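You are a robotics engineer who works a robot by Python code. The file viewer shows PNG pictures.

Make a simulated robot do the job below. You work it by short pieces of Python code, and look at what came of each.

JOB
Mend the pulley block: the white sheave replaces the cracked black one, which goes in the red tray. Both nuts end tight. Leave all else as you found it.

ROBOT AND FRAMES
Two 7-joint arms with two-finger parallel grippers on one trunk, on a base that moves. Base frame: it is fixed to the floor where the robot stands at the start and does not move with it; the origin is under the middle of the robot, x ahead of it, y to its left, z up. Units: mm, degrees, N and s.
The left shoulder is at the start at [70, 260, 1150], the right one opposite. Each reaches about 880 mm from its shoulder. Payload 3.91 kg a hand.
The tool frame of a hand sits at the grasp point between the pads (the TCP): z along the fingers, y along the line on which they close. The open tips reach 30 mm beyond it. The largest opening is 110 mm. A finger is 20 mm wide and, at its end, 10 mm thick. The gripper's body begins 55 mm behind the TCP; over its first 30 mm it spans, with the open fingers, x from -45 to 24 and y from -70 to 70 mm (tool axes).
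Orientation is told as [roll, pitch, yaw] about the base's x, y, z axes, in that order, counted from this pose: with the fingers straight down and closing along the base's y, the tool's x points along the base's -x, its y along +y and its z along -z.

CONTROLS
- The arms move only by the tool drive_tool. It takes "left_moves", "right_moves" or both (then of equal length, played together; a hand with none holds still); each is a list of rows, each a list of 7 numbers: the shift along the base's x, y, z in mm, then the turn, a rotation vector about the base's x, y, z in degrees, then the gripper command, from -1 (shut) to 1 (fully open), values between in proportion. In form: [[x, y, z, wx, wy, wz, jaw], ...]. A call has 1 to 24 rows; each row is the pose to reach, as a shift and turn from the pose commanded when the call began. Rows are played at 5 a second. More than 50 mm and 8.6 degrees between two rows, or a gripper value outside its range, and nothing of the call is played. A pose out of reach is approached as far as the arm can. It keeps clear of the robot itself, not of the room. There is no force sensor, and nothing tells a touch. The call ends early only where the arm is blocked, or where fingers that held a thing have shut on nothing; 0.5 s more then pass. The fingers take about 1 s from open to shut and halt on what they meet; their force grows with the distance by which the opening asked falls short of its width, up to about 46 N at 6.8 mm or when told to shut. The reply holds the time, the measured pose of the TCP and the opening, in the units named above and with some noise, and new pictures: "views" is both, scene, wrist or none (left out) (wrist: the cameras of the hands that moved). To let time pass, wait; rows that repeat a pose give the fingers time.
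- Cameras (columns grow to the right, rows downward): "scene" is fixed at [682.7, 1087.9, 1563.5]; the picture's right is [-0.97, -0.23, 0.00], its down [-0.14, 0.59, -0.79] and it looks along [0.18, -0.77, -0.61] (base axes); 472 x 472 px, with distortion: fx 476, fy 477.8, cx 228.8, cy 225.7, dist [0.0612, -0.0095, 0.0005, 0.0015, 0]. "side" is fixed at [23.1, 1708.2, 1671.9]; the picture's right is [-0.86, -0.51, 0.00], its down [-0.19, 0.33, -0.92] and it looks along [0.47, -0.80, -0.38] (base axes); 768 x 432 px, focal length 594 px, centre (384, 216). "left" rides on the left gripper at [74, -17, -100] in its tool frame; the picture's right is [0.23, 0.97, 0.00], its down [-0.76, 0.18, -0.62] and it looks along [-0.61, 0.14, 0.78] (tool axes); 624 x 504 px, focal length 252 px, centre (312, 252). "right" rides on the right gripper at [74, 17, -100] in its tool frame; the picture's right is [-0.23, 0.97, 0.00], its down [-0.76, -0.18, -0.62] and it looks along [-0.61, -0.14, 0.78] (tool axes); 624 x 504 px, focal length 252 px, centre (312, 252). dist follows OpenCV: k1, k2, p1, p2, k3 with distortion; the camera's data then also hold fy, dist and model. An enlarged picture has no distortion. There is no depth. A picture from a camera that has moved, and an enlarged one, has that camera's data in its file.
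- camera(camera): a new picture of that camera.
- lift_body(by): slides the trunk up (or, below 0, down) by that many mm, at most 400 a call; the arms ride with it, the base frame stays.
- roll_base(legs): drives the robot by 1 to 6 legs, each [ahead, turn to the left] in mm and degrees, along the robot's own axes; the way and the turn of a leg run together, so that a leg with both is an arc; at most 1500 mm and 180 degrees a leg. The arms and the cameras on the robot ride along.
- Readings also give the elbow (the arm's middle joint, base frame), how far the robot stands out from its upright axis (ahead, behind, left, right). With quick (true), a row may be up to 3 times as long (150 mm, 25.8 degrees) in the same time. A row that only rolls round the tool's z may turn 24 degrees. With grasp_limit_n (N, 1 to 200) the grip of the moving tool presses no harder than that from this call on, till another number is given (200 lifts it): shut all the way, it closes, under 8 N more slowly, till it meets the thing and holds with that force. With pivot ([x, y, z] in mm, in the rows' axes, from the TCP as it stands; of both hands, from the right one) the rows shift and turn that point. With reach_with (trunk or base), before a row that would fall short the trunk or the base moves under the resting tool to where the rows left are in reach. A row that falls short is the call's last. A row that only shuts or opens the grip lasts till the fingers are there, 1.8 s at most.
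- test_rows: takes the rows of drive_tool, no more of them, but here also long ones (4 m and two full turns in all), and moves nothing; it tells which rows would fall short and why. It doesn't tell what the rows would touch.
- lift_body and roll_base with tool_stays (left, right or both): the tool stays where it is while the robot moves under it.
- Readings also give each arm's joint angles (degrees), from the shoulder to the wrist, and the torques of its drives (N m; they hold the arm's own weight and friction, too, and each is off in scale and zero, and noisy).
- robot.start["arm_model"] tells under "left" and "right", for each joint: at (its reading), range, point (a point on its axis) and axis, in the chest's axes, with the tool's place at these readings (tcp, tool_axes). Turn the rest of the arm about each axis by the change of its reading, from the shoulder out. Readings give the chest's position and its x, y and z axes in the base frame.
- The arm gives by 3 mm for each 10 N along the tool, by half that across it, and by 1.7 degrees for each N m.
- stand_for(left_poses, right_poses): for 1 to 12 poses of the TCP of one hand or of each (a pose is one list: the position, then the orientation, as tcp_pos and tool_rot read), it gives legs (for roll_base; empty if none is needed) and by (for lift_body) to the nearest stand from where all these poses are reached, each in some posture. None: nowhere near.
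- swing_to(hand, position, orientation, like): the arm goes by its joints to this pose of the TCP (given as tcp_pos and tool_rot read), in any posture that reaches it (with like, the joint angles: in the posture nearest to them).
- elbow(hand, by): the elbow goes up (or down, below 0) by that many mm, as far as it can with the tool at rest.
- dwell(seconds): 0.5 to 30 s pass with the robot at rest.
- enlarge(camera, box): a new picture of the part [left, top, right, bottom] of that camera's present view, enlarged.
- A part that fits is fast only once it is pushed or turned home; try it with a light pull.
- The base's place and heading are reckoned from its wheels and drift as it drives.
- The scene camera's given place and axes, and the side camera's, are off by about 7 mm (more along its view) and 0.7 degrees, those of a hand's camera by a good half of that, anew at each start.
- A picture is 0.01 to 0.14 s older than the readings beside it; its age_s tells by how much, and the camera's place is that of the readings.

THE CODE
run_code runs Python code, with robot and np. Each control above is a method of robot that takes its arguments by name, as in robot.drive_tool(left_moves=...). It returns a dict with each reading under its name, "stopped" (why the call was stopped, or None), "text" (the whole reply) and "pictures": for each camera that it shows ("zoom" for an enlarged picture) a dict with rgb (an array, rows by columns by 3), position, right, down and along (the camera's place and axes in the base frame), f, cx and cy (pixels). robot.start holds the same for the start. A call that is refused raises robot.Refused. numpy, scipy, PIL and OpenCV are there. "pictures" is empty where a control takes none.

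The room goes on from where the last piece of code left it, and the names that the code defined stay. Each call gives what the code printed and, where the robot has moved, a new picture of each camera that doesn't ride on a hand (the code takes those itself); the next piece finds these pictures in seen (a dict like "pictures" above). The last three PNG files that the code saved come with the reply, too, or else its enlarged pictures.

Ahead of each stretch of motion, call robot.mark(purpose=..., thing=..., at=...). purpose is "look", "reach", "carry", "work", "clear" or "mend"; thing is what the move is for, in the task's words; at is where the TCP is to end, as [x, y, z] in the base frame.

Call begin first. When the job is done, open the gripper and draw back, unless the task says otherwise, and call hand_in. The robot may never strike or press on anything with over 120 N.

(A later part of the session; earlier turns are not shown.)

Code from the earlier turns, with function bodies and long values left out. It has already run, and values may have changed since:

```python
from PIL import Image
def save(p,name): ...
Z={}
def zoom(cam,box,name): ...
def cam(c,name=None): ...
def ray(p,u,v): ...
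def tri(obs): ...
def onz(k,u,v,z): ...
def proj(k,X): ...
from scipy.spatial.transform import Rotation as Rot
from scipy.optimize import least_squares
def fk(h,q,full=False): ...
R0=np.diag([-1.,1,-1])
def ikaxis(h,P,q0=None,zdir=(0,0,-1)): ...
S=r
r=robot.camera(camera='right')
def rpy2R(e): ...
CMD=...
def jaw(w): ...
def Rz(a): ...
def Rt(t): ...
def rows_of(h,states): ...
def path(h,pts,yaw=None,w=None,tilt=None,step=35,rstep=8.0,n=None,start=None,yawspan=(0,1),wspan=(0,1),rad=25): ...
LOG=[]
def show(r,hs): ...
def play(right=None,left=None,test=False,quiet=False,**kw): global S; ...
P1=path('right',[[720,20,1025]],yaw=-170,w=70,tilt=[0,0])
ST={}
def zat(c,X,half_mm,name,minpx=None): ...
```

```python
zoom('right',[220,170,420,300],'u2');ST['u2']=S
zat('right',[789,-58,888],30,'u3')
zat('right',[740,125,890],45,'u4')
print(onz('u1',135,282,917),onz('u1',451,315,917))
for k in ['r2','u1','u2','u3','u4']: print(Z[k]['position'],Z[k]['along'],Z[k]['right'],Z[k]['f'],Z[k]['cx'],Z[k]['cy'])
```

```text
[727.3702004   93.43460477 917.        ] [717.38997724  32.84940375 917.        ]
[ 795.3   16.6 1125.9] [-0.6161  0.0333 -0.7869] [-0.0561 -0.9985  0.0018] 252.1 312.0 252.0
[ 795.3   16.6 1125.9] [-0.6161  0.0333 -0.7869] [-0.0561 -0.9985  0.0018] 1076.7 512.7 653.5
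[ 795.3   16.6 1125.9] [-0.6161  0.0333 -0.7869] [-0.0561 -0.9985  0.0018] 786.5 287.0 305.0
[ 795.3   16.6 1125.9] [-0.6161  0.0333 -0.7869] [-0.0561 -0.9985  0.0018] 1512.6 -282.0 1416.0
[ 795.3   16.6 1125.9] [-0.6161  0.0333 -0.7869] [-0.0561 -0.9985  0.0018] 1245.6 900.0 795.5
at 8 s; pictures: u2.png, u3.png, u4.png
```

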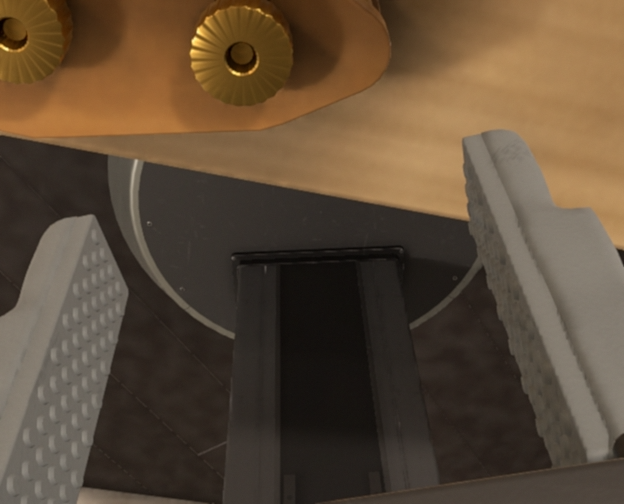

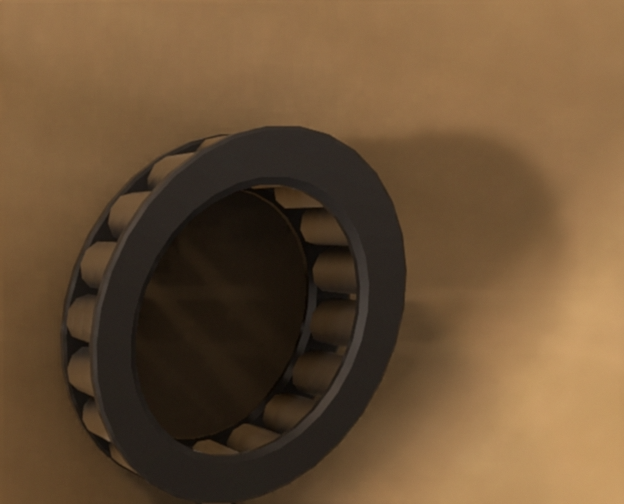

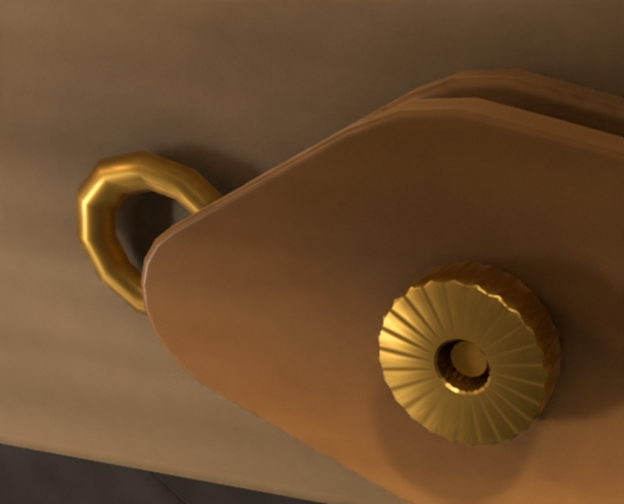

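```python
def camR(p): 
    M=np.stack([p['right'],p['down'],p['along']],1);U,_,V=np.linalg.svd(M);return U@V
def toolR(r,h): return rpy2R(r[h+'_tool_rot']).as_matrix()@R0
for nm,r in (('r0',robot.start),('r2',S)):
    T=toolR(r,'right');print(T.T@(Z[nm]['position']-r['right_tcp_pos']),(T.T@camR(Z[nm])).T.round(4))
T=toolR(S,'right');MOUNT={'right':(T.T@(Z['r2']['position']-S['right_tcp_pos']),T.T@camR(Z['r2']))}
T=toolR(robot.start,'left');MOUNT['left']=(T.T@(Z['l0']['position']-robot.start['left_tcp_pos']),T.T@camR(Z['l0']))
def toolof(p,h):
    T=camR(p)@MOUNT[h][1].T;return p['position']-T@MOUNT[h][0],T
P,T=toolof(Z['u2'],'right')
for sx in (10,-10):
    for sy in (-1,1): print(sx,sy,proj('u2',P+T@[sx,sy*69.1/2,30]).round(1))
P,T=toolof(Z['t1'],'right');print(proj('t1',P+T@[10,54.9,30]),proj('t2',P+T@[10,-54.9,30]),proj('t2',P+T@[-10,-54.9,30]))
def corr(p,c):
    R=camR(p);R2=R@Rot.from_rotvec(np.radians(c[3:6])).as_matrix()
    q=dict(p);q['position']=p['position']+R@c[:3];q['right'],q['down'],q['along']=R2.T;return q
OBS=[('t1','A',384,266),('t1','B',179.5,280.5),('r1','Br',344.3,203),('u1','A',135,282),('u1','B',451,315),('u3','Br',246,320),('t1','Ring',548,195),('u4','Ring',158,238)]
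TOBS=[('u2',[10,-34.55,30],94,215),('u2',[-10,-34.55,30],129,292),('u2',[10,34.55,30],462,137),('t1',[10,54.9,30],228,407),('t2',[10,-54.9,30],487,336),('t2',[-10,-54.9,30],555,462)]
PTS={'A':[732,90,917],'B':[722,30,917],'Br':[788,-58,888],'Ring':[744,159,872]}
def ba(h,OBS,TOBS,PTS,verbose=True):
    names=sorted({o[1] for o in OBS});keys=sorted({tuple(Z[o[0]]['position']) for o in OBS})
    def f(x):
        c=x[:6];X=x[6:6+3*len(names)].reshape(-1,3);N=x[6+3*len(names):-3].reshape(-1,6);g=x[-3:]
        res=[c[:3]/4,c[3:]/0.45,(N[:,:3]/0.35).ravel(),(N[:,3:]/0.12).ravel(),g/0.7]
        for k,n,u,v in OBS:
            p=Z[k];e=N[keys.index(tuple(p['position']))];q=corr(p,c);P,T=toolof(p,h)
            Xw=P+Rot.from_rotvec(np.radians(e[3:])).apply(X[names.index(n)]-P)+e[:3]
            res.append((proj(q,Xw)-[u,v])/(p['f']*(0.001 if n in('A','B','W','SA','SB') else 0.003)))
        for k,Xt,u,v in TOBS:
            p=Z[k];P,T=toolof(p,h);Xt=np.array(Xt)+g*np.sign(Xt)
            res.append((proj(corr(p,c),P+T@Xt)-[u,v])/(p['f']*0.003))
        return np.concatenate(res)
    x0=np.r_[np.zeros(6),np.ravel([PTS[n] for n in names]),np.zeros(6*len(keys)+3)]
    s=least_squares(f,x0);cov=np.linalg.inv(s.jac.T@s.jac);sd=np.sqrt(np.diag(cov))
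    out={n:s.x[6+3*i:9+3*i] for i,n in enumerate(names)}
    if verbose:
        print('cal',s.x[:6].round(2),sd[:6].round(2),'cost',round(s.cost,1),'g',s.x[-3:].round(2))
        for i,n in enumerate(names): print(n,out[n].round(1),sd[6+3*i:9+3*i].round(1))
    return s.x[:6],out
ba('right',OBS,[],PTS)
CAL={};CAL['right'],EST=ba('right',OBS,TOBS,PTS)
```

```text
[  74.12343414   18.75324488 -101.1646792 ] [[-0.2277  0.9737  0.0021]
 [-0.7634 -0.1772 -0.6212]
 [-0.6045 -0.143   0.7837]]
[  72.6397911    16.61668262 -100.26647798] [[-0.2286  0.9735 -0.0016]
 [-0.7615 -0.1799 -0.6227]
 [-0.6065 -0.1411  0.7825]]
10 -1 [ 96.1 175.6]
10 1 [467.7  95.2]
-10 -1 [133.2 260.6]
-10 1 [477.1 192.4]
[242.97431234 334.95281368] [487.11727078 272.63249342] [560.30524995 409.07795774]
cal [ 1.98 -1.96 -1.55  0.2   0.06 -0.05] [1.89 3.2  3.52 0.36 0.33 0.39] cost 0.5 g [ 0.  0. -0.]
A [731.4  89.9 920. ] [1.3 2.  5.4]
B [721.7  30.2 920.1] [0.9 1.1 5.4]
Br [785.5 -54.1 883.3] [1.5 1.3 6.2]
Ring [742.5 161.1 868.7] [1.9 3.1 6.4]
cal [ 0.39 -7.01 -1.64 -0.14  0.17  0.1 ] [0.55 0.85 1.59 0.28 0.18 0.2 ] cost 2.7 g [-0.45  0.02 -0.09]
A [732.8  92.4 912.3] [0.8 1.  2.2]
B [722.7  31.5 912.5] [0.7 0.5 2.2]
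Br [787.8 -54.7 875.9] [0.9 1.1 3.7]
Ring [744.2 164.4 860.9] [1.1 2.1 3.8]
at 8 s; pictures: none, as the robot has not moved
```

```python
def nominal(sy):
    al=np.array([-0.6058,-0.142*sy,0.7829]);al/=np.linalg.norm(al);ri=np.cross(al,[0,0,1.]);ri/=np.linalg.norm(ri);dn=np.cross(al,ri)
    return np.array([74,17.3*sy,-100.]),np.stack([ri,dn,al],1)
MOUNT={'right':nominal(1),'left':nominal(-1)};print(MOUNT['right'][1].T.round(4))
def tp(h):
    p=robot.camera(camera=h)['pictures'][h];P,T=toolof(p,h)
    return P,Rot.from_matrix(T@R0.T).as_euler('xyz',degrees=True),T[:,2]
print(tp('right'),tp('right'))
play(right=path('right',[[722.3,31,968]],yaw=-335,w=50))
print(tp('right'))
cam('right','r3')
zat('right',[728,62,915],48,'v1')
zat('right',[722,31,935],35,'v2');
```

```text
[[-0.2282  0.9736  0.    ]
 [-0.7622 -0.1787 -0.6222]
 [-0.6058 -0.142   0.7829]]
(array([ 720.06941768,   20.60765581, 1025.40329269]), array([   0.18304487,    0.34358142, -170.02340798]), array([ 0.00645936, -0.00210754, -0.99997692])) (array([ 720.06941768,   20.60765581, 1025.40329269]), array([   0.18304487,    0.34358142, -170.02340798]), array([ 0.00645936, -0.00210754, -0.99997692]))
right pos [724.7, 31.2, 967.5] rot [0.0, 0.1, 24.9] w 51.9 cmd [722.3  31.  968. ] -335.0 
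   q [113.5, -5.2, -105.7, 94.6, -70.3, 21.9, 165.1] tau [18.91, 2.61, 5.7, -3.41, 0.13, 0.15, 0.01]
  t 12.6 chest [262.4, 0.8, 1151.2] stopped None
(array([724.1370865 ,  33.47539179, 969.62028189]), array([-0.11950324,  0.0899248 , 24.95074851]), array([-5.43161802e-04, -2.55313234e-03, -9.99996593e-01]))
at 13 s; pictures: scene, side, r3.png, v1.png, v2.png
```

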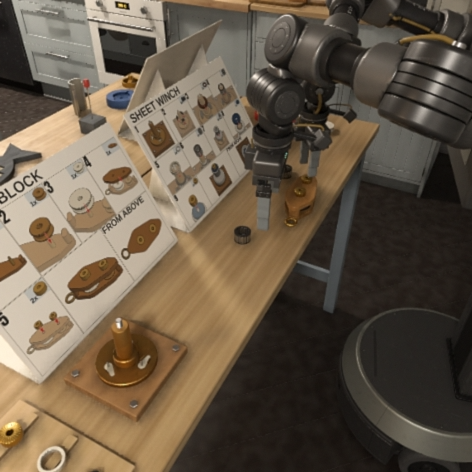

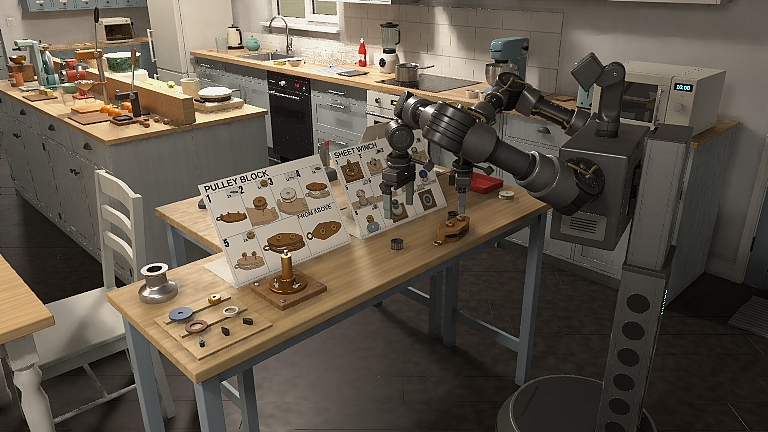

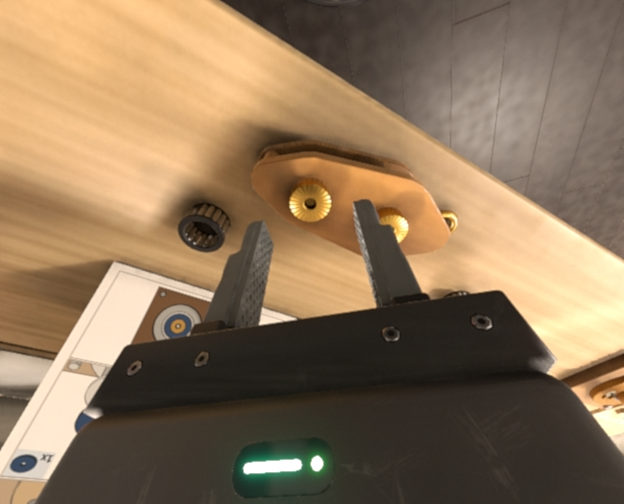

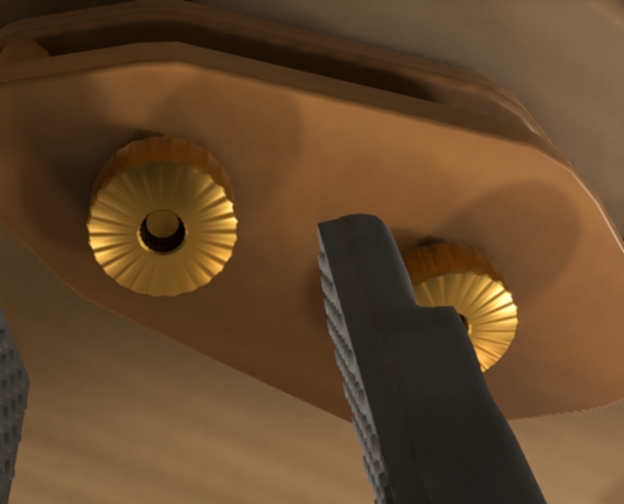

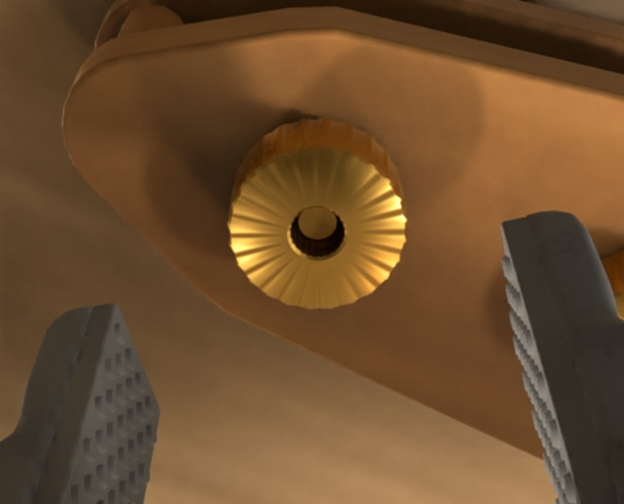

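```python
zat('right',[789,-56,880],30,'v3')
OFF={'right':np.array([1.3,0.8,0.4]),'left':np.zeros(3)}
def repose(k,h,P,R):
    p=dict(Z[k]);T=R@R0
    p['position']=P+T@MOUNT[h][0];p['right'],p['down'],p['along']=(T@MOUNT[h][1]).T;Z[k]=p
def fuse(h,p,r,c):
    P,T=toolof(p,h)
    Pf=0.25*(P+np.array(r[h+'_tcp_pos']))-0.5*OFF[h]+0.5*c['p']
    Rs=Rot.concatenate([Rot.from_matrix(T@R0.T),rpy2R(r[h+'_tool_rot']),Rt(c['tilt'])*Rz(c['yaw'])])
    return Pf,Rs.mean().as_matrix()
RAW=dict(Z)
c2=dict(p=np.array([720.,20,1025]),yaw=-170,tilt=[0,0])
F2=fuse('right',RAW['r2'],LOG[0],c2);F3=fuse('right',RAW['r3'],LOG[1],CMD['right'])
for k in ['r2','u1','u2','u3','u4']: repose(k,'right',*F2)
for k in ['r3','v1','v2','v3']: repose(k,'right',*F3)
for k in ['r1','t1','t2']: Z[k]=dict(RAW[k]);Z[k]['position']=RAW[k]['position']-OFF['right']
OBS2=OBS+[('v2','B',317.5,233),('v1','B',162.3,232),('r3','Br',201.5,233)]
TOBS2=TOBS+[('v2',[10,-25.95,30],117,304),('v2',[-10,-25.95,30],160,410),('v2',[10,25.95,30],501,222)]
ba('right',OBS2,[],PTS)
CAL['right'],EST=ba('right',OBS2,TOBS2,PTS)
zat('side',[724,31,925],40,'v4');zat('scene',[724,31,925],40,'v5');
```

```text
cal [ 0.16 -3.6  -2.82  0.    0.25  0.14] [0.73 2.69 3.25 0.24 0.24 0.35] cost 1.7 g [ 0. -0.  0.]
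A [731.5  91.1 916.8] [0.8 0.8 4.7]
B [721.5  30.7 916.8] [0.4 0.3 4.6]
Br [786.2 -54.3 882.4] [0.9 1.2 4.8]
Ring [742.7 162.7 865.5] [1.5 1.8 5.4]
cal [ 0.03 -5.19 -1.8  -0.02  0.24  0.19] [0.48 0.71 1.3  0.2  0.17 0.18] cost 3.1 g [-0.48  0.35 -0.06]
A [731.7  91.4 914. ] [0.5 0.6 1.4]
B [721.6  30.7 914. ] [0.3 0.3 1.2]
Br [786.5 -54.7 879.5] [0.8 0.9 1.8]
Ring [743.  163.2 862.6] [1.  1.6 2.8]
at 13 s; pictures: v3.png, v4.png, v5.png
```

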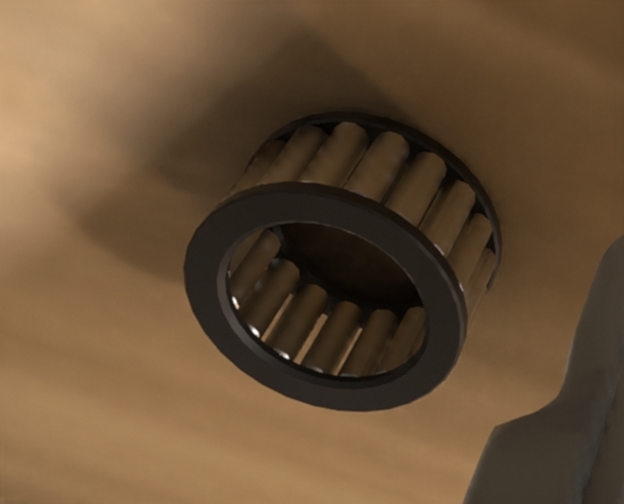

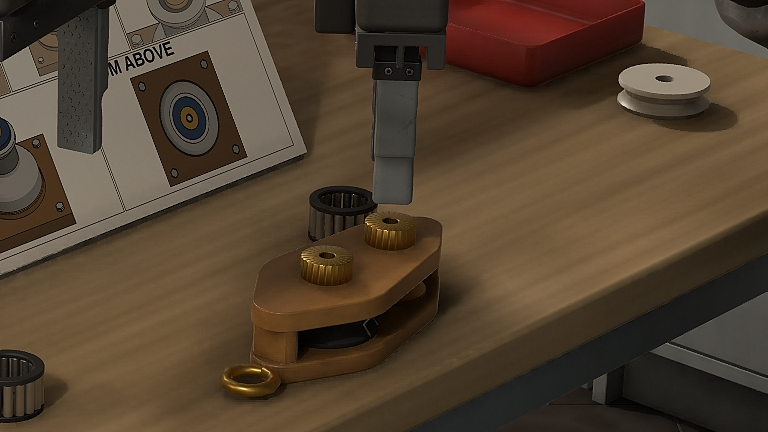

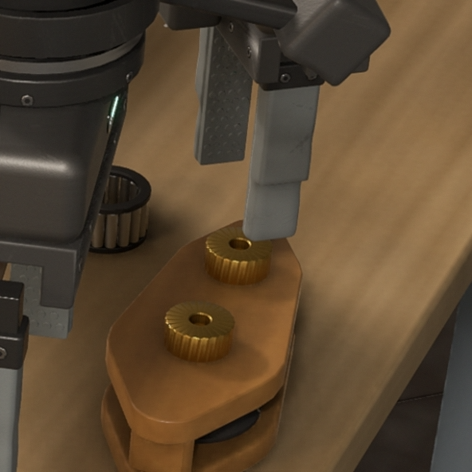

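```python
NB=np.array([721.6,30.7,933.5]);NA=np.array([731.7,91.4,933.5])
def st(h,base=None,**k):
    c=dict(base or CMD[h]);c.update(k);c['p']=np.array(c['p'],float);return c
def spin(h,yaw,dz=0,start=None,rstep=22,w=None):
    c=start or CMD[h]
    return path(h,[c['p']+[0,0,dz]],yaw=yaw,rstep=rstep,start=c,w=w)
def hz(h,X,half,name):
    p=zat(h,X,half,name);RAW[name]=p
    repose(name,h,*fuse(h,p,S,CMD[h]));return Z[name]
def C(k,h='right'): return corr(Z[k],CAL[h])
def intool(k,u,v,zt,h='right'):
    p=Z[k];P,T=toolof(p,h);o,d=ray(corr(p,CAL[h]),u,v);o=T.T@(o-P);d=T.T@d
    return o+d*(zt-o[2])/d[2]
GB=[240,170,390,291]
def gz(name,h='right',box=None):
    p=zoom(h,box or GB,name);RAW[name]=p;ST[name]=S;repose(name,h,*fuse(h,p,S,CMD[h]));return Z[name]
robot.mark(purpose="reach",thing="first nut",at=NB.tolist())
play(right=path('right',[NB],w=42,step=15))
GB=[240,190,390,311]
gz('w0')
play(right=[st('right',w=0)])
gz('w1')
robot.mark(purpose="work",thing="first nut",at=NB.tolist())
play(right=spin('right',-323,rstep=6))
gz('w2')
zat('side',[724,31,925],40,'w3')
Image.fromarray(np.hstack([Z['w0']['rgb'],Z['w1']['rgb']]).astype('uint8')).save('m.png')
```

```text
right pos [724.3, 32.8, 934.0] rot [0.0, 0.2, 24.9] w 43.1 cmd [721.6  30.7 933.5] -335.0 
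   q [110.5, -6.0, -108.5, 94.9, -67.8, 18.8, 165.9] tau [19.67, 3.37, 5.75, -2.75, 0.27, -0.06, 0.01]
  t 13.7 chest [262.9, 2.1, 1149.2] stopped None
right pos [724.6, 32.7, 933.9] rot [0.0, 0.2, 24.9] w 26.8 cmd [721.6  30.7 933.5] -335.0 
   q [110.5, -6.0, -108.5, 94.7, -67.9, 18.8, 165.8] tau [19.71, 2.07, 5.7, -3.05, 0.46, 0.1, 0.03]
  t 14.5 chest [262.9, 1.9, 1149.2] stopped None
right pos [724.3, 32.7, 933.9] rot [-0.1, 0.2, 37.0] w 26.8 cmd [721.6  30.7 933.5] -323.0 
   q [111.2, -6.1, -109.5, 95.2, -66.5, 19.2, 154.1] tau [19.76, 2.86, 4.39, -2.76, -0.31, -0.09, -0.01]
  t 15.3 chest [262.8, 2.4, 1149.2] stopped None
at 15 s; pictures: scene, side, w2.png, w3.png, m.png
```

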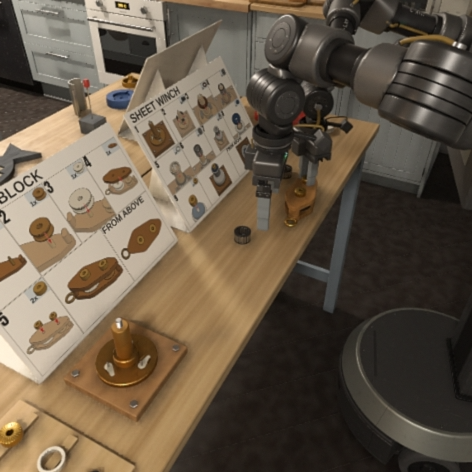

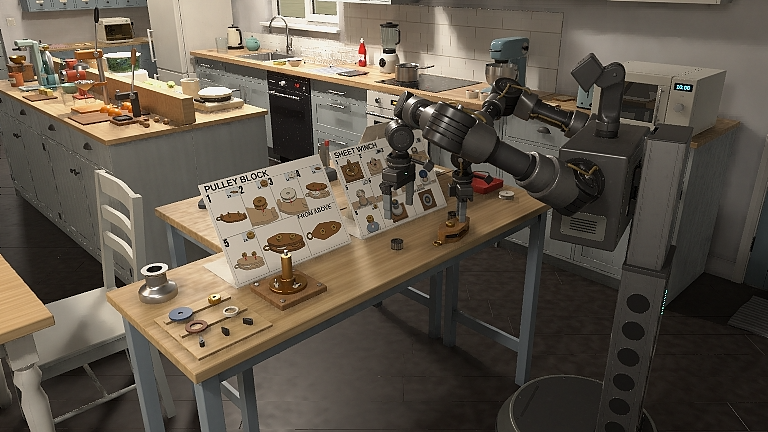

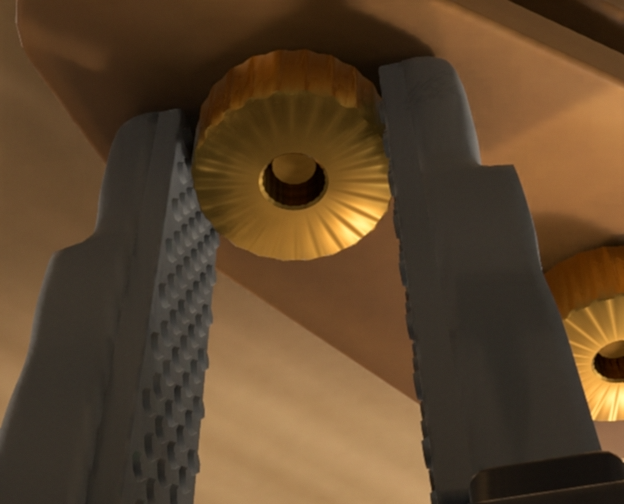

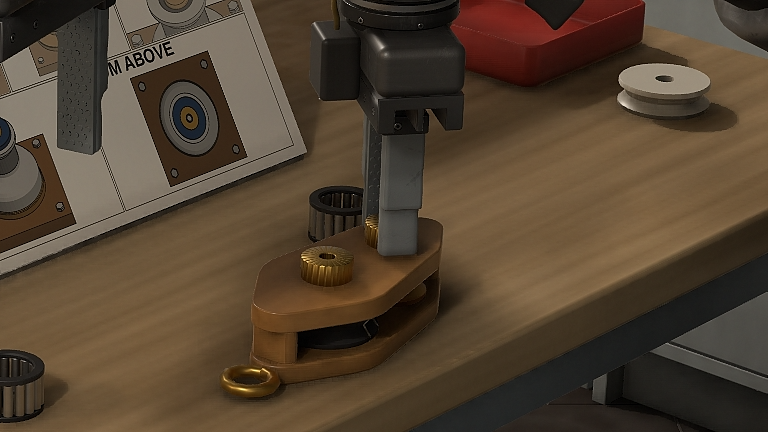

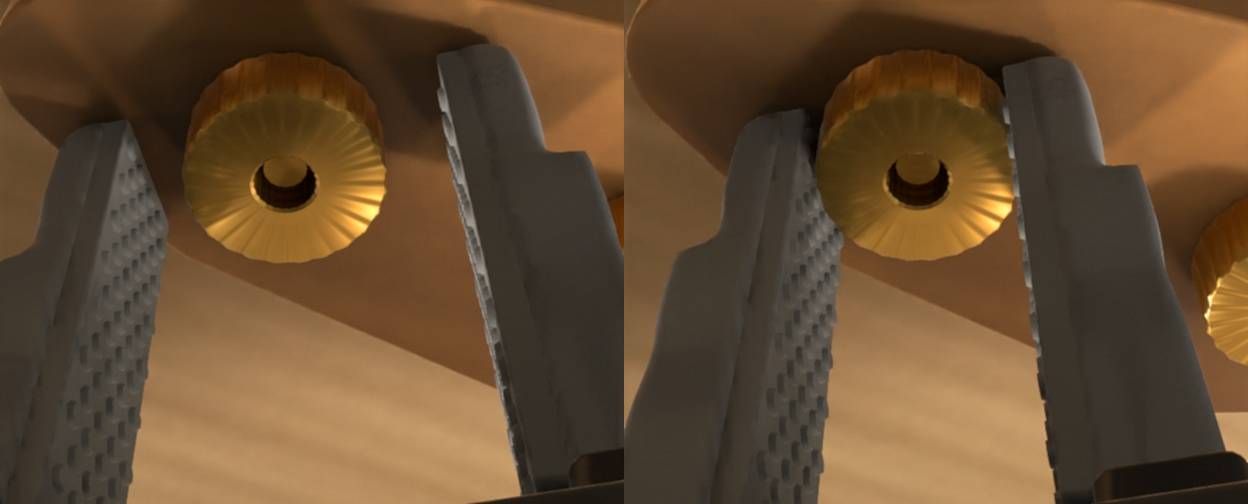

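```python
import cv2
def gray(k): return cv2.cvtColor(np.asarray(Z[k]['rgb']).astype('uint8'),cv2.COLOR_RGB2GRAY).astype('float32')
def shift(k0,k1,u,v,hw=25,hh=18,s=25):
    a=cv2.GaussianBlur(gray(k0),(0,0),0.8)[v-hh:v+hh,u-hw:u+hw];B=cv2.copyMakeBorder(cv2.GaussianBlur(gray(k1),(0,0),0.8),s,s,s,s,cv2.BORDER_REPLICATE)[v-hh:v+hh+2*s,u-hw:u+hw+2*s]
    m=cv2.matchTemplate(B,a,cv2.TM_CCOEFF_NORMED);y,x=np.unravel_index(m.argmax(),m.shape)
    if not(0<x<2*s and 0<y<2*s): return None
    f=lambda a,b,c:0.5*(a-c)/(a-2*b+c)
    return round(float(x-s+f(*m[y,x-1:x+2])),2),round(float(y-s+f(*m[y-1:y+2,x])),2),round(float(m.max()),2)
print(Z['v4']['cx'],Z['w3']['cx'],Z['v4']['cy'],Z['w3']['cy'])
print('ring',shift('v4','w3',250,380,32,22),'nutA',shift('v4','w3',326,266,28,22),'white',shift('v4','w3',663,88,50,30))
print(intool('w0',284.5,184,20),intool('w1',293,180.5,20),intool('w2',293.5,181,20))
print(tp('right'))
```

```text
-72.0 -72.0 216.0 216.0
ring (0.01, 0.67, 0.97) nutA (0.08, 0.7, 0.97) white (-0.0, -0.01, 1.0)
[ 0.42107257 -1.3588148  20.        ] [ 0.71265749 -0.09815746 20.        ] [ 0.6170634  -0.05102459 20.        ]
(array([725.1834925 ,  33.62387612, 933.38307246]), array([-0.1533178 ,  0.1268433 , 37.20866907]), array([-1.45006513e-04, -3.46992995e-03, -9.99993969e-01]))
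at 15 s; pictures: none, as the robot has not moved
```

```python
SB=[396,180,524,252]
def sz(name):
    zoom('side',SB,name)
    print(name,'ring',shift('v4',name,250,380,32,22),'end',shift('v4',name,275,335,30,30))
robot.mark(purpose="work",thing="first nut",at=NB.tolist())
play(right=spin('right',-165))
gz('x0');sz('x1')
print(Z['x1']['cx'],Z['x1']['cy'])
```

```text
right pos [722.9, 31.3, 934.4] rot [0.0, 0.2, -165.1] w 26.8 cmd [721.6  30.7 933.5] -165.0 
   q [121.2, -10.1, -124.3, 98.2, -46.3, 25.1, 3.5] tau [18.37, 3.83, 4.15, -3.64, 0.7, -0.06, -0.01]
  t 17.4 chest [261.9, 2.4, 1151.0] stopped None
x1 ring (2.37, 0.95, 0.99) end (1.78, 0.73, 0.99)
-72.0 216.0
at 17 s; pictures: scene, side, x0.png, x1.png
```

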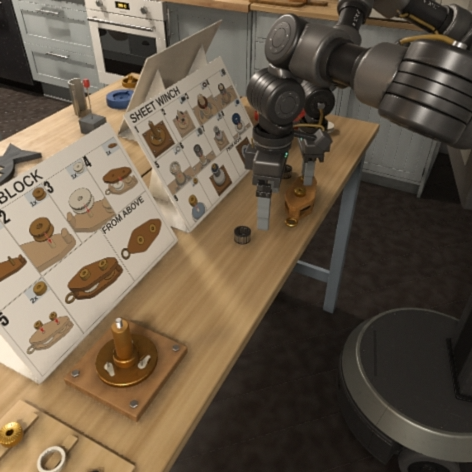

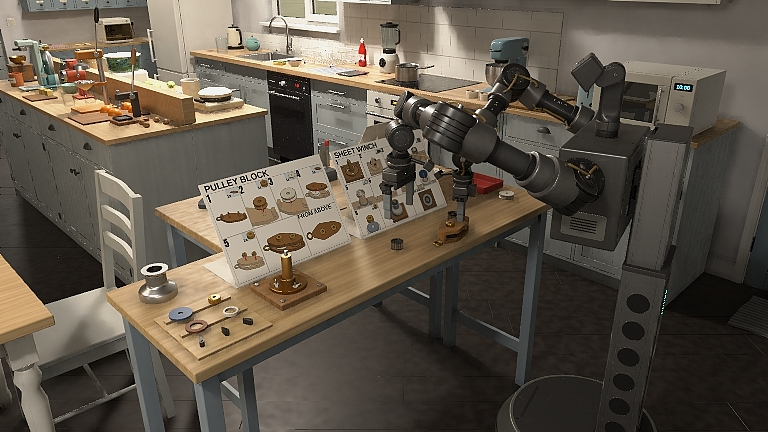

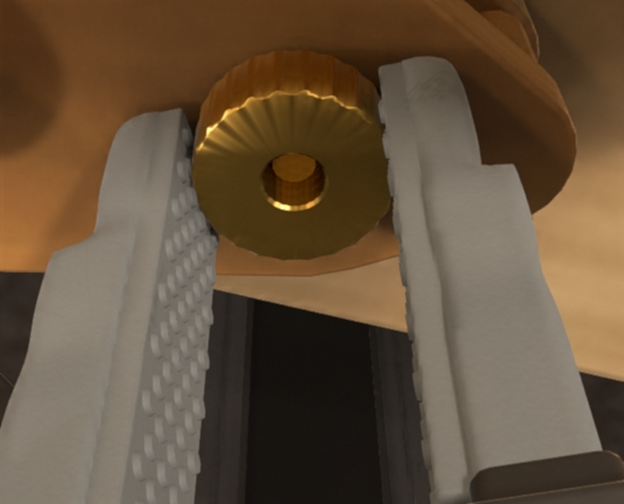

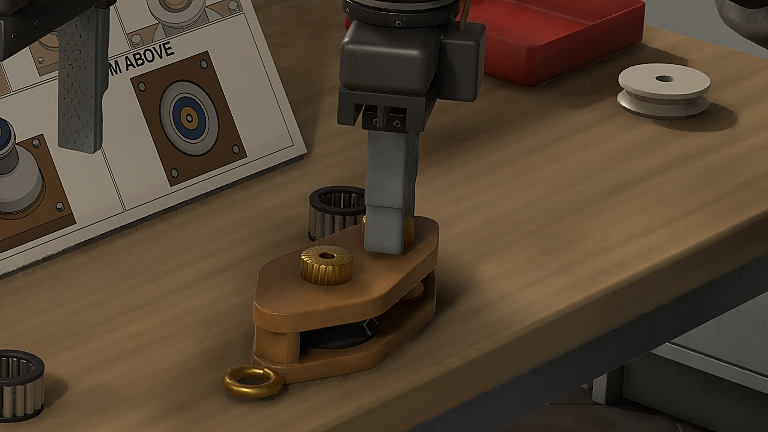

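```python
robot.mark(purpose="work",thing="first nut",at=(NB+[0,0,1.5]).tolist())
play(right=spin('right',3,dz=1.5))
gz('x2');sz('x3')
def crops(keys,box=(233,120,353,240),s=3,name='m.png'):
    Image.fromarray(np.hstack([cv2.resize(np.asarray(Z[k]['rgb']).astype('uint8')[box[1]:box[3],box[0]:box[2]],None,fx=s,fy=s,interpolation=cv2.INTER_CUBIC) for k in keys])).save(name)
crops(['w1','x0','x2'])
```

```text
right pos [722.7, 31.9, 935.8] rot [-0.1, 0.1, 3.1] w 26.8 cmd [721.6  30.7 935. ] 3.0 
   q [124.3, -12.3, -128.9, 98.8, -39.5, 26.9, -162.0] tau [19.26, 5.55, 2.96, -4.76, 0.24, 0.06, -0.02]
  t 19.8 chest [262.2, 2.6, 1151.2] stopped None
x3 ring (2.24, 1.25, 0.97) end (2.37, 1.14, 0.99)
at 20 s; pictures: scene, side, x2.png, x3.png, m.png
```

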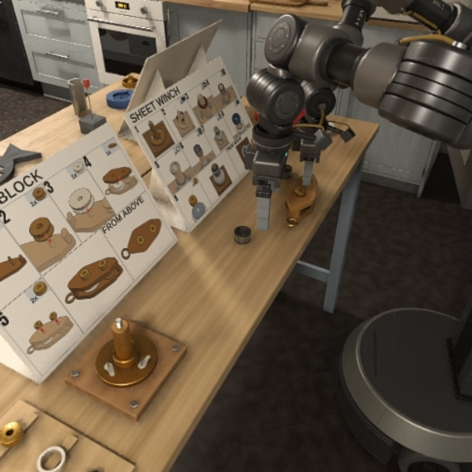

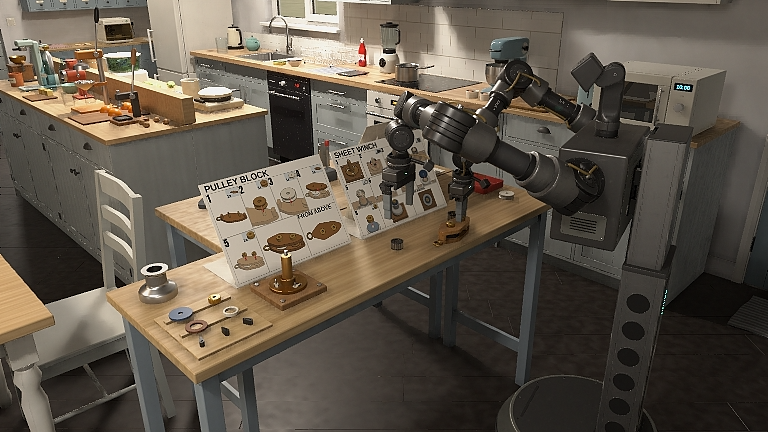

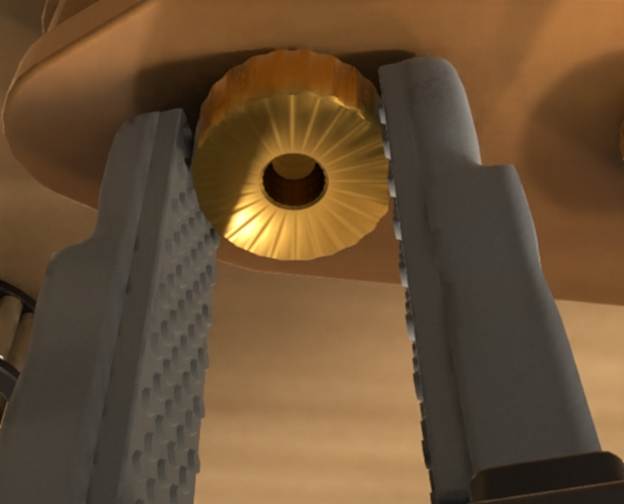

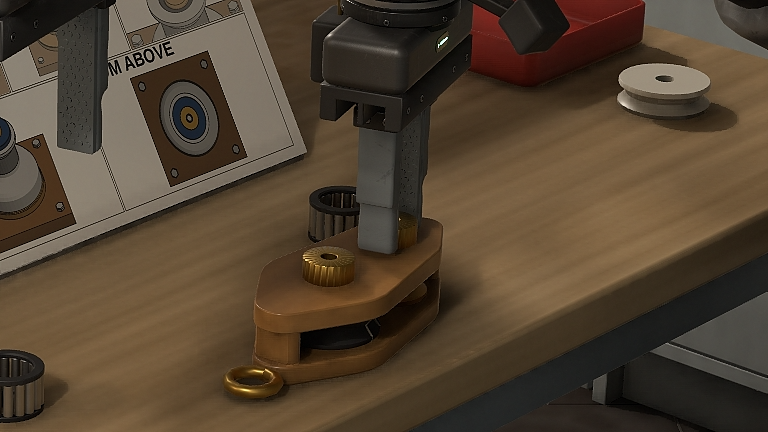

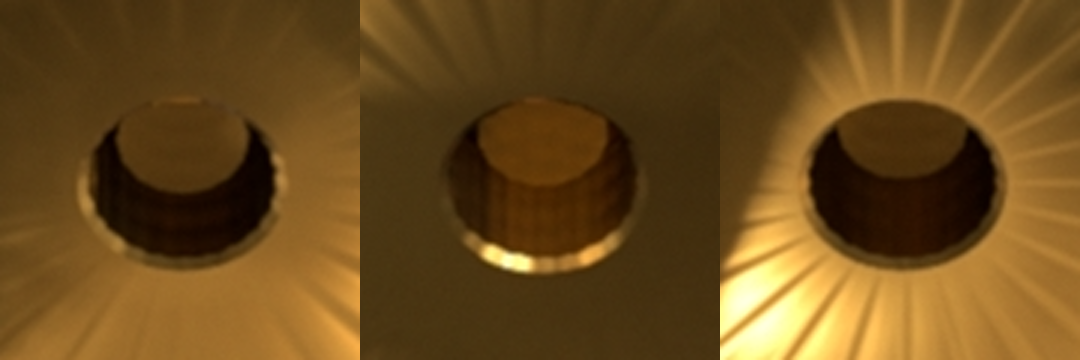

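```python
robot.mark(purpose="work",thing="first nut",at=(NB+[0,0,3.5]).tolist())
play(right=path('right',[NB+[0,0,3.5]]))
gz('x4');sz('x5')
print('far end',shift('x3','x5',425,300,18,30))
crops(['w1','x2','x4'])
```

```text
right pos [723.5, 31.1, 936.2] rot [-0.4, 0.2, 3.1] w 26.8 cmd [721.6  30.7 937. ] 3.0 
   q [124.5, -12.5, -128.9, 98.5, -39.7, 27.4, -162.1] tau [20.53, 6.58, 4.14, -5.6, 0.27, 0.01, 0.03]
  t 20.3 chest [262.0, 2.2, 1149.9] stopped None
x5 ring (2.82, 0.81, 0.98) end (2.12, 0.38, 0.99)
far end (0.12, -1.92, 0.98)
at 20 s; pictures: scene, side, x4.png, x5.png, m.png
```

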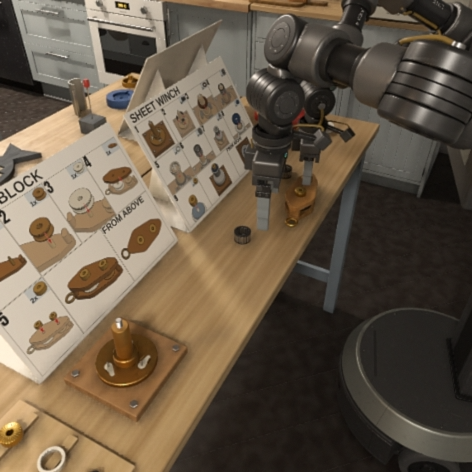

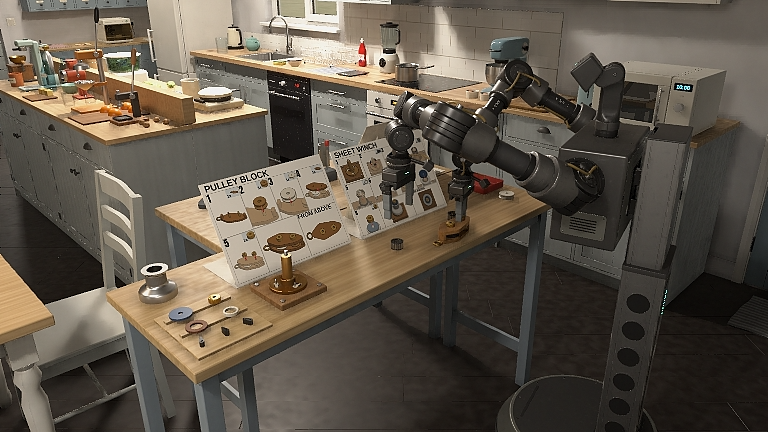

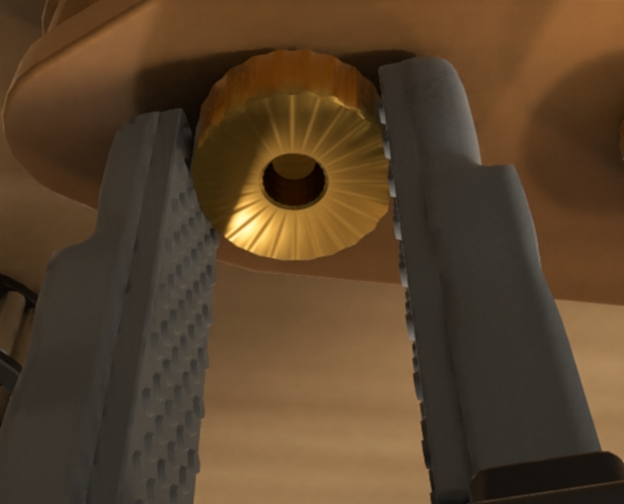

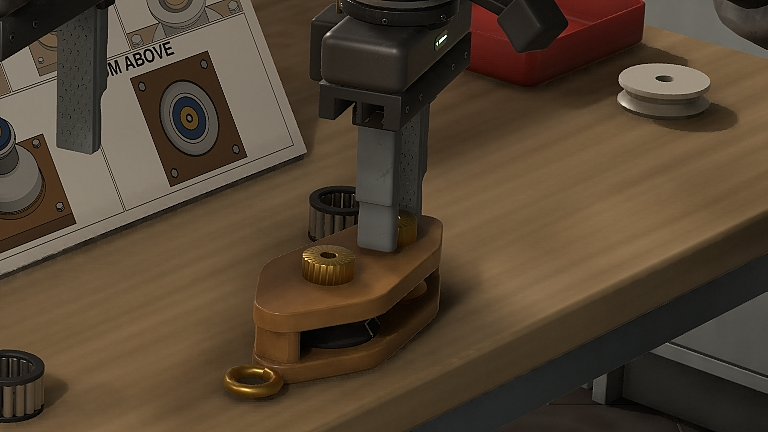

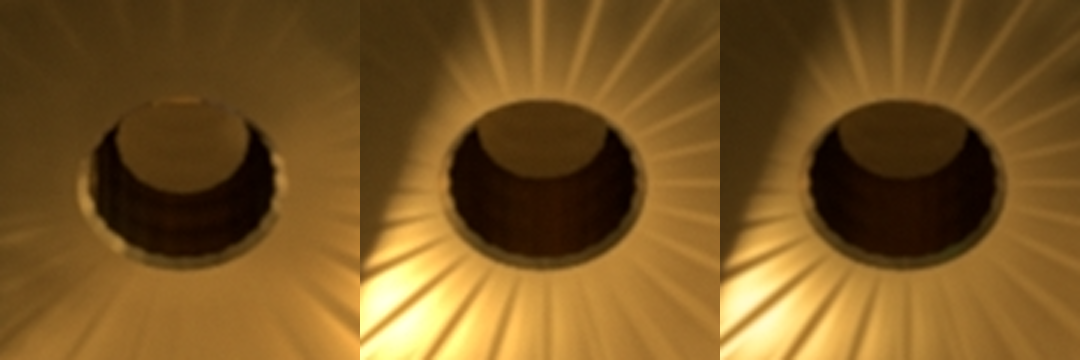

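```python
def rewind(h,p,yaw,w=42):
    a=[]
    if np.linalg.norm(CMD[h]['p']-p)>0.05: a=[st(h,p=p)]
    a=a+[st(h,p=p,w=w)]
    b=spin(h,yaw,start=a[-1],rstep=23)
    return play(**{h:a+b+[st(h,base=b[-1],w=0)]})
robot.mark(purpose="work",thing="first nut",at=(NB+[0,0,4]).tolist())
rewind('right',NB+[0,0,1.3],-332)
gz('y0')
play(right=spin('right',3,dz=2.6,rstep=23))
gz('y1');sz('y2')
print('far end',shift('x3','y2',425,300,18,30))
crops(['w1','y0','y1'])
```

```text
right pos [723.5, 32.0, 935.0] rot [-0.1, 0.1, 27.7] w 26.7 cmd [721.6  30.7 934.8] -332.0 
   q [109.2, -5.6, -106.5, 94.6, -70.4, 17.6, 162.4] tau [19.51, 2.54, 5.82, -2.81, 0.35, -0.05, 0.04]
  t 25.7 chest [260.9, 0.9, 1151.6] stopped None
right pos [723.8, 31.5, 937.2] rot [-0.3, 0.3, 3.0] w 26.7 cmd [721.6  30.7 937.4] 3.0 
   q [123.3, -11.5, -126.9, 98.2, -42.7, 27.0, -163.2] tau [19.66, 6.82, 4.39, -4.78, 0.31, 0.13, 0.08]
  t 29.9 chest [261.3, 1.3, 1151.1] stopped None
y2 ring (6.83, 2.78, 0.97) end (5.16, 1.88, 0.98)
far end (-2.63, 0.26, 0.95)
at 30 s; pictures: scene, side, y1.png, y2.png, m.png
```

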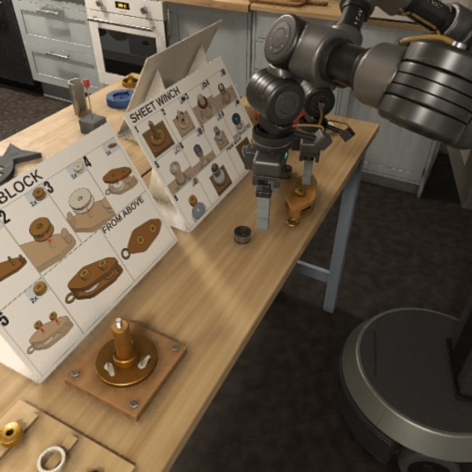

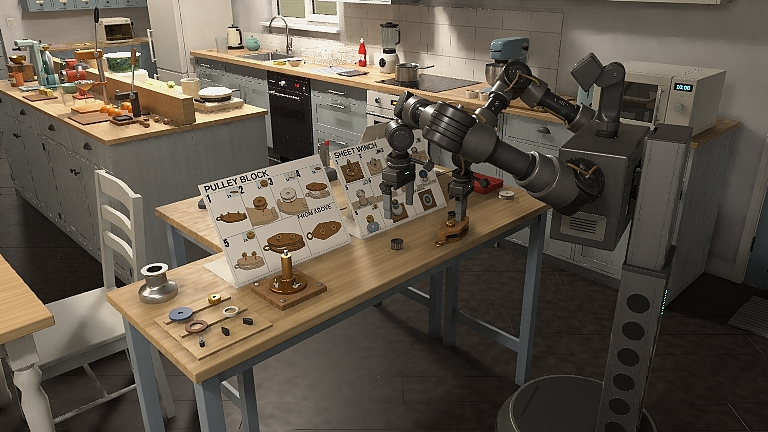

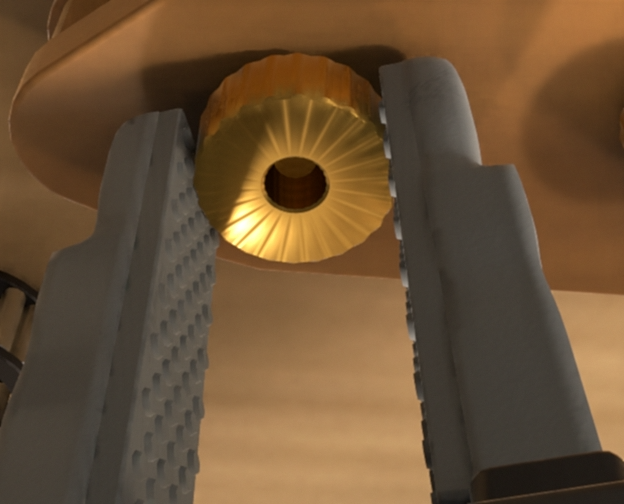

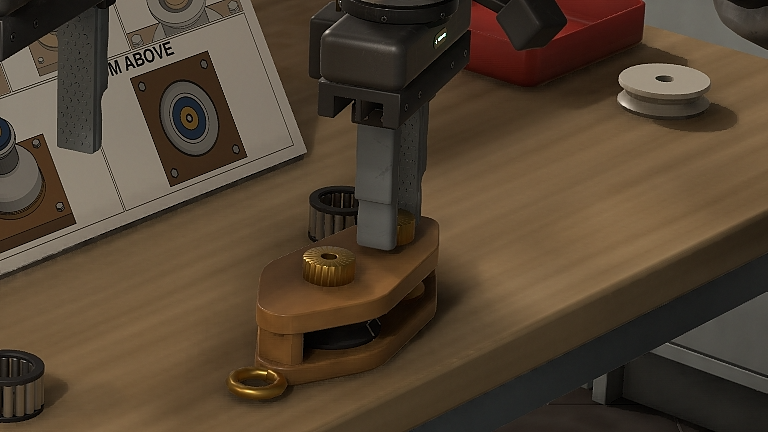

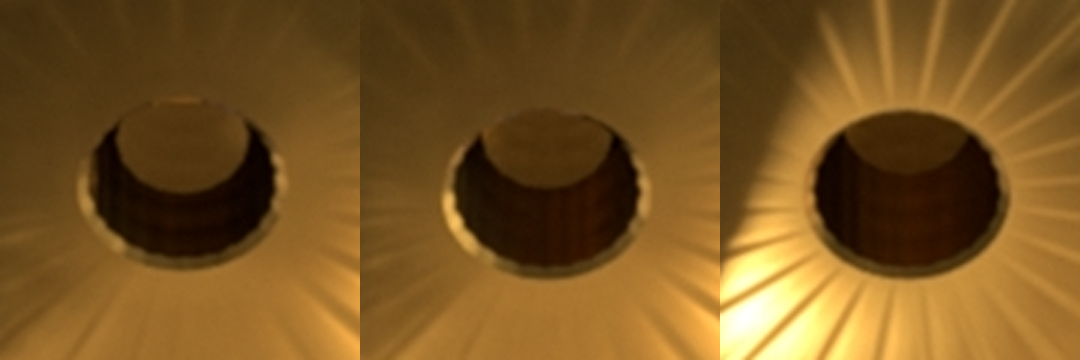

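```python
def stroke(h,yaw,extra=0.0,pitch=1.5):
    c=CMD[h];a=spin(h,yaw,dz=pitch*(yaw-c['yaw'])/360,rstep=23)
    if extra: a.append(st(h,base=a[-1],p=a[-1]['p']+[0,0,extra]))
    return play(**{h:a})
robot.mark(purpose="work",thing="first nut",at=(NB+[0,0,5.7]).tolist())
rewind('right',NB+[0,0,2.7],-332)
gz('y3')
stroke('right',5,extra=1.6)
gz('y4');sz('y5')
print('far end',shift('x3','y5',425,300,18,30))
crops(['y1','y3','y4'])
```

```text
right pos [723.5, 31.4, 937.3] rot [-0.3, 0.0, 27.7] w 26.8 cmd [721.6  30.7 936.2] -332.0 
   q [108.3, -5.3, -104.8, 94.4, -72.4, 16.9, 161.8] tau [18.33, 2.21, 5.8, -1.78, 0.27, 0.37, 0.02]
  t 35.0 chest [261.3, 1.0, 1151.2] stopped None
right pos [723.0, 31.7, 937.8] rot [-0.2, 0.1, 5.2] w 26.7 cmd [721.6  30.7 939.2] 5.0 
   q [124.5, -12.1, -128.3, 98.7, -40.3, 27.3, -164.4] tau [19.24, 5.48, 3.87, -4.31, 0.37, -0.07, 0.01]
  t 38.8 chest [261.9, 1.1, 1150.7] stopped None
y5 ring (6.91, 2.73, 0.97) end (5.35, 1.99, 0.98)
far end (-0.92, 0.34, 0.96)
at 39 s; pictures: scene, side, y4.png, y5.png, m.png
```

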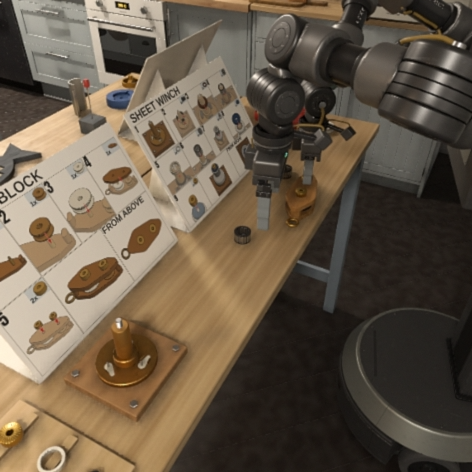

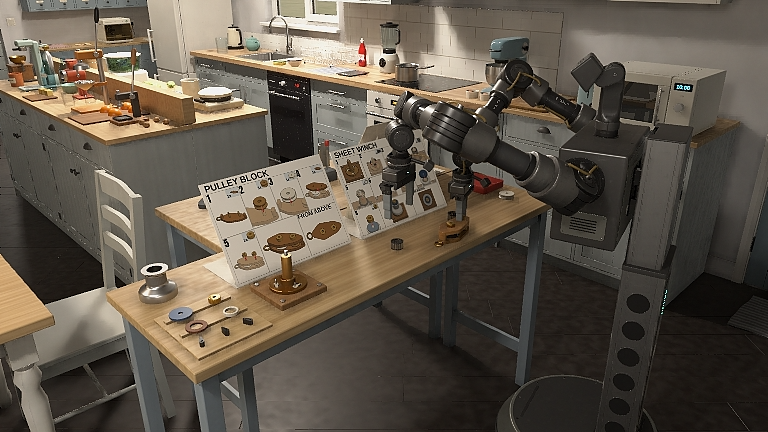

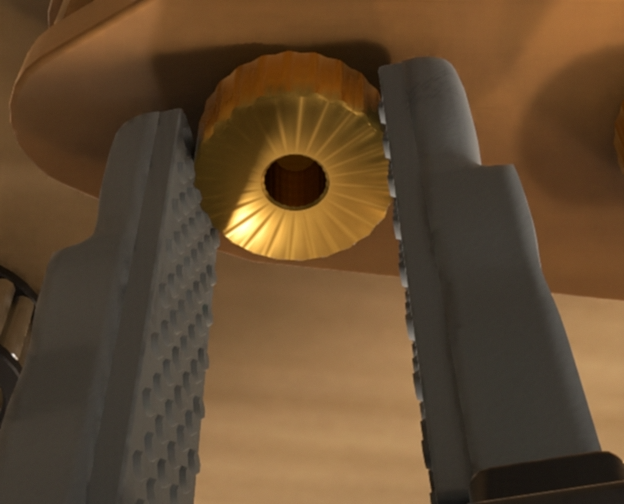

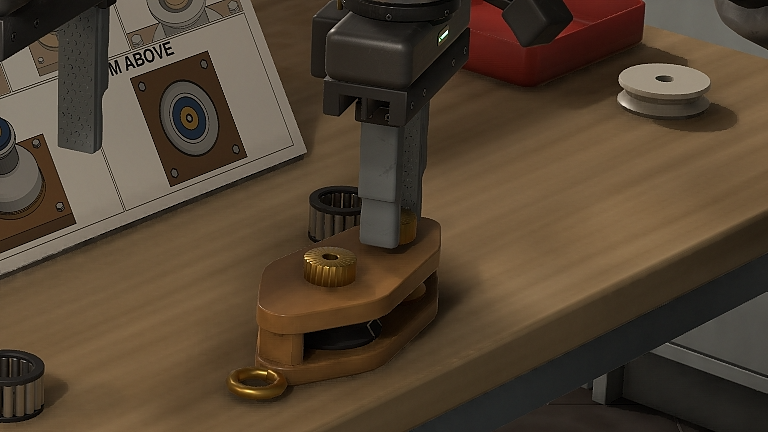

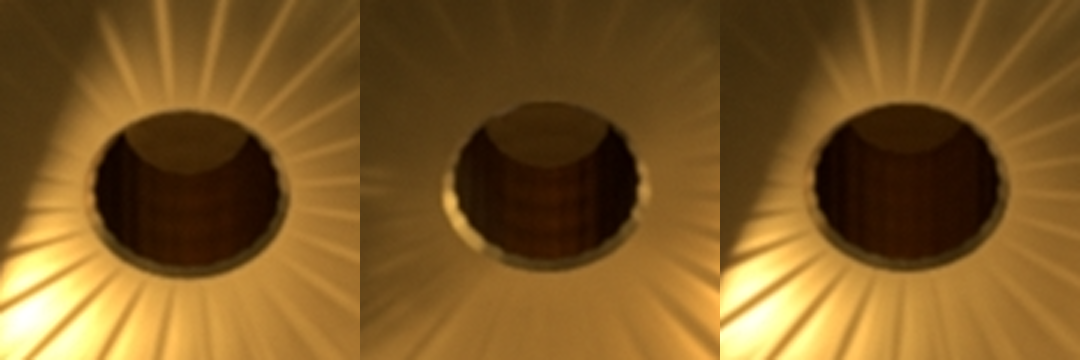

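```python
robot.mark(purpose="work",thing="first nut",at=(NB+[0,0,7.2]).tolist())
play(right=path('right',[NB+[0,0,7.2]]))
gz('y6');sz('y7')
print('far end',shift('y5','y7',425,300,18,30),'hand',shift('y5','y7',375,110,40,30))
crops(['y3','y4','y6'])
```

```text
right pos [722.9, 32.6, 938.6] rot [-0.5, 0.3, 5.0] w 26.7 cmd [721.6  30.7 940.7] 5.0 
   q [124.6, -12.2, -128.2, 98.5, -40.5, 27.7, -164.3] tau [20.53, 6.55, 3.98, -5.27, 0.18, -0.01, 0.05]
  t 39.2 chest [262.3, 1.4, 1150.7] stopped None
y7 ring (5.93, 2.31, 0.97) end (5.21, 1.67, 0.98)
far end (-0.12, -1.31, 0.99) hand (-0.87, -0.95, 1.0)
at 39 s; pictures: scene, side, y6.png, y7.png, m.png
```

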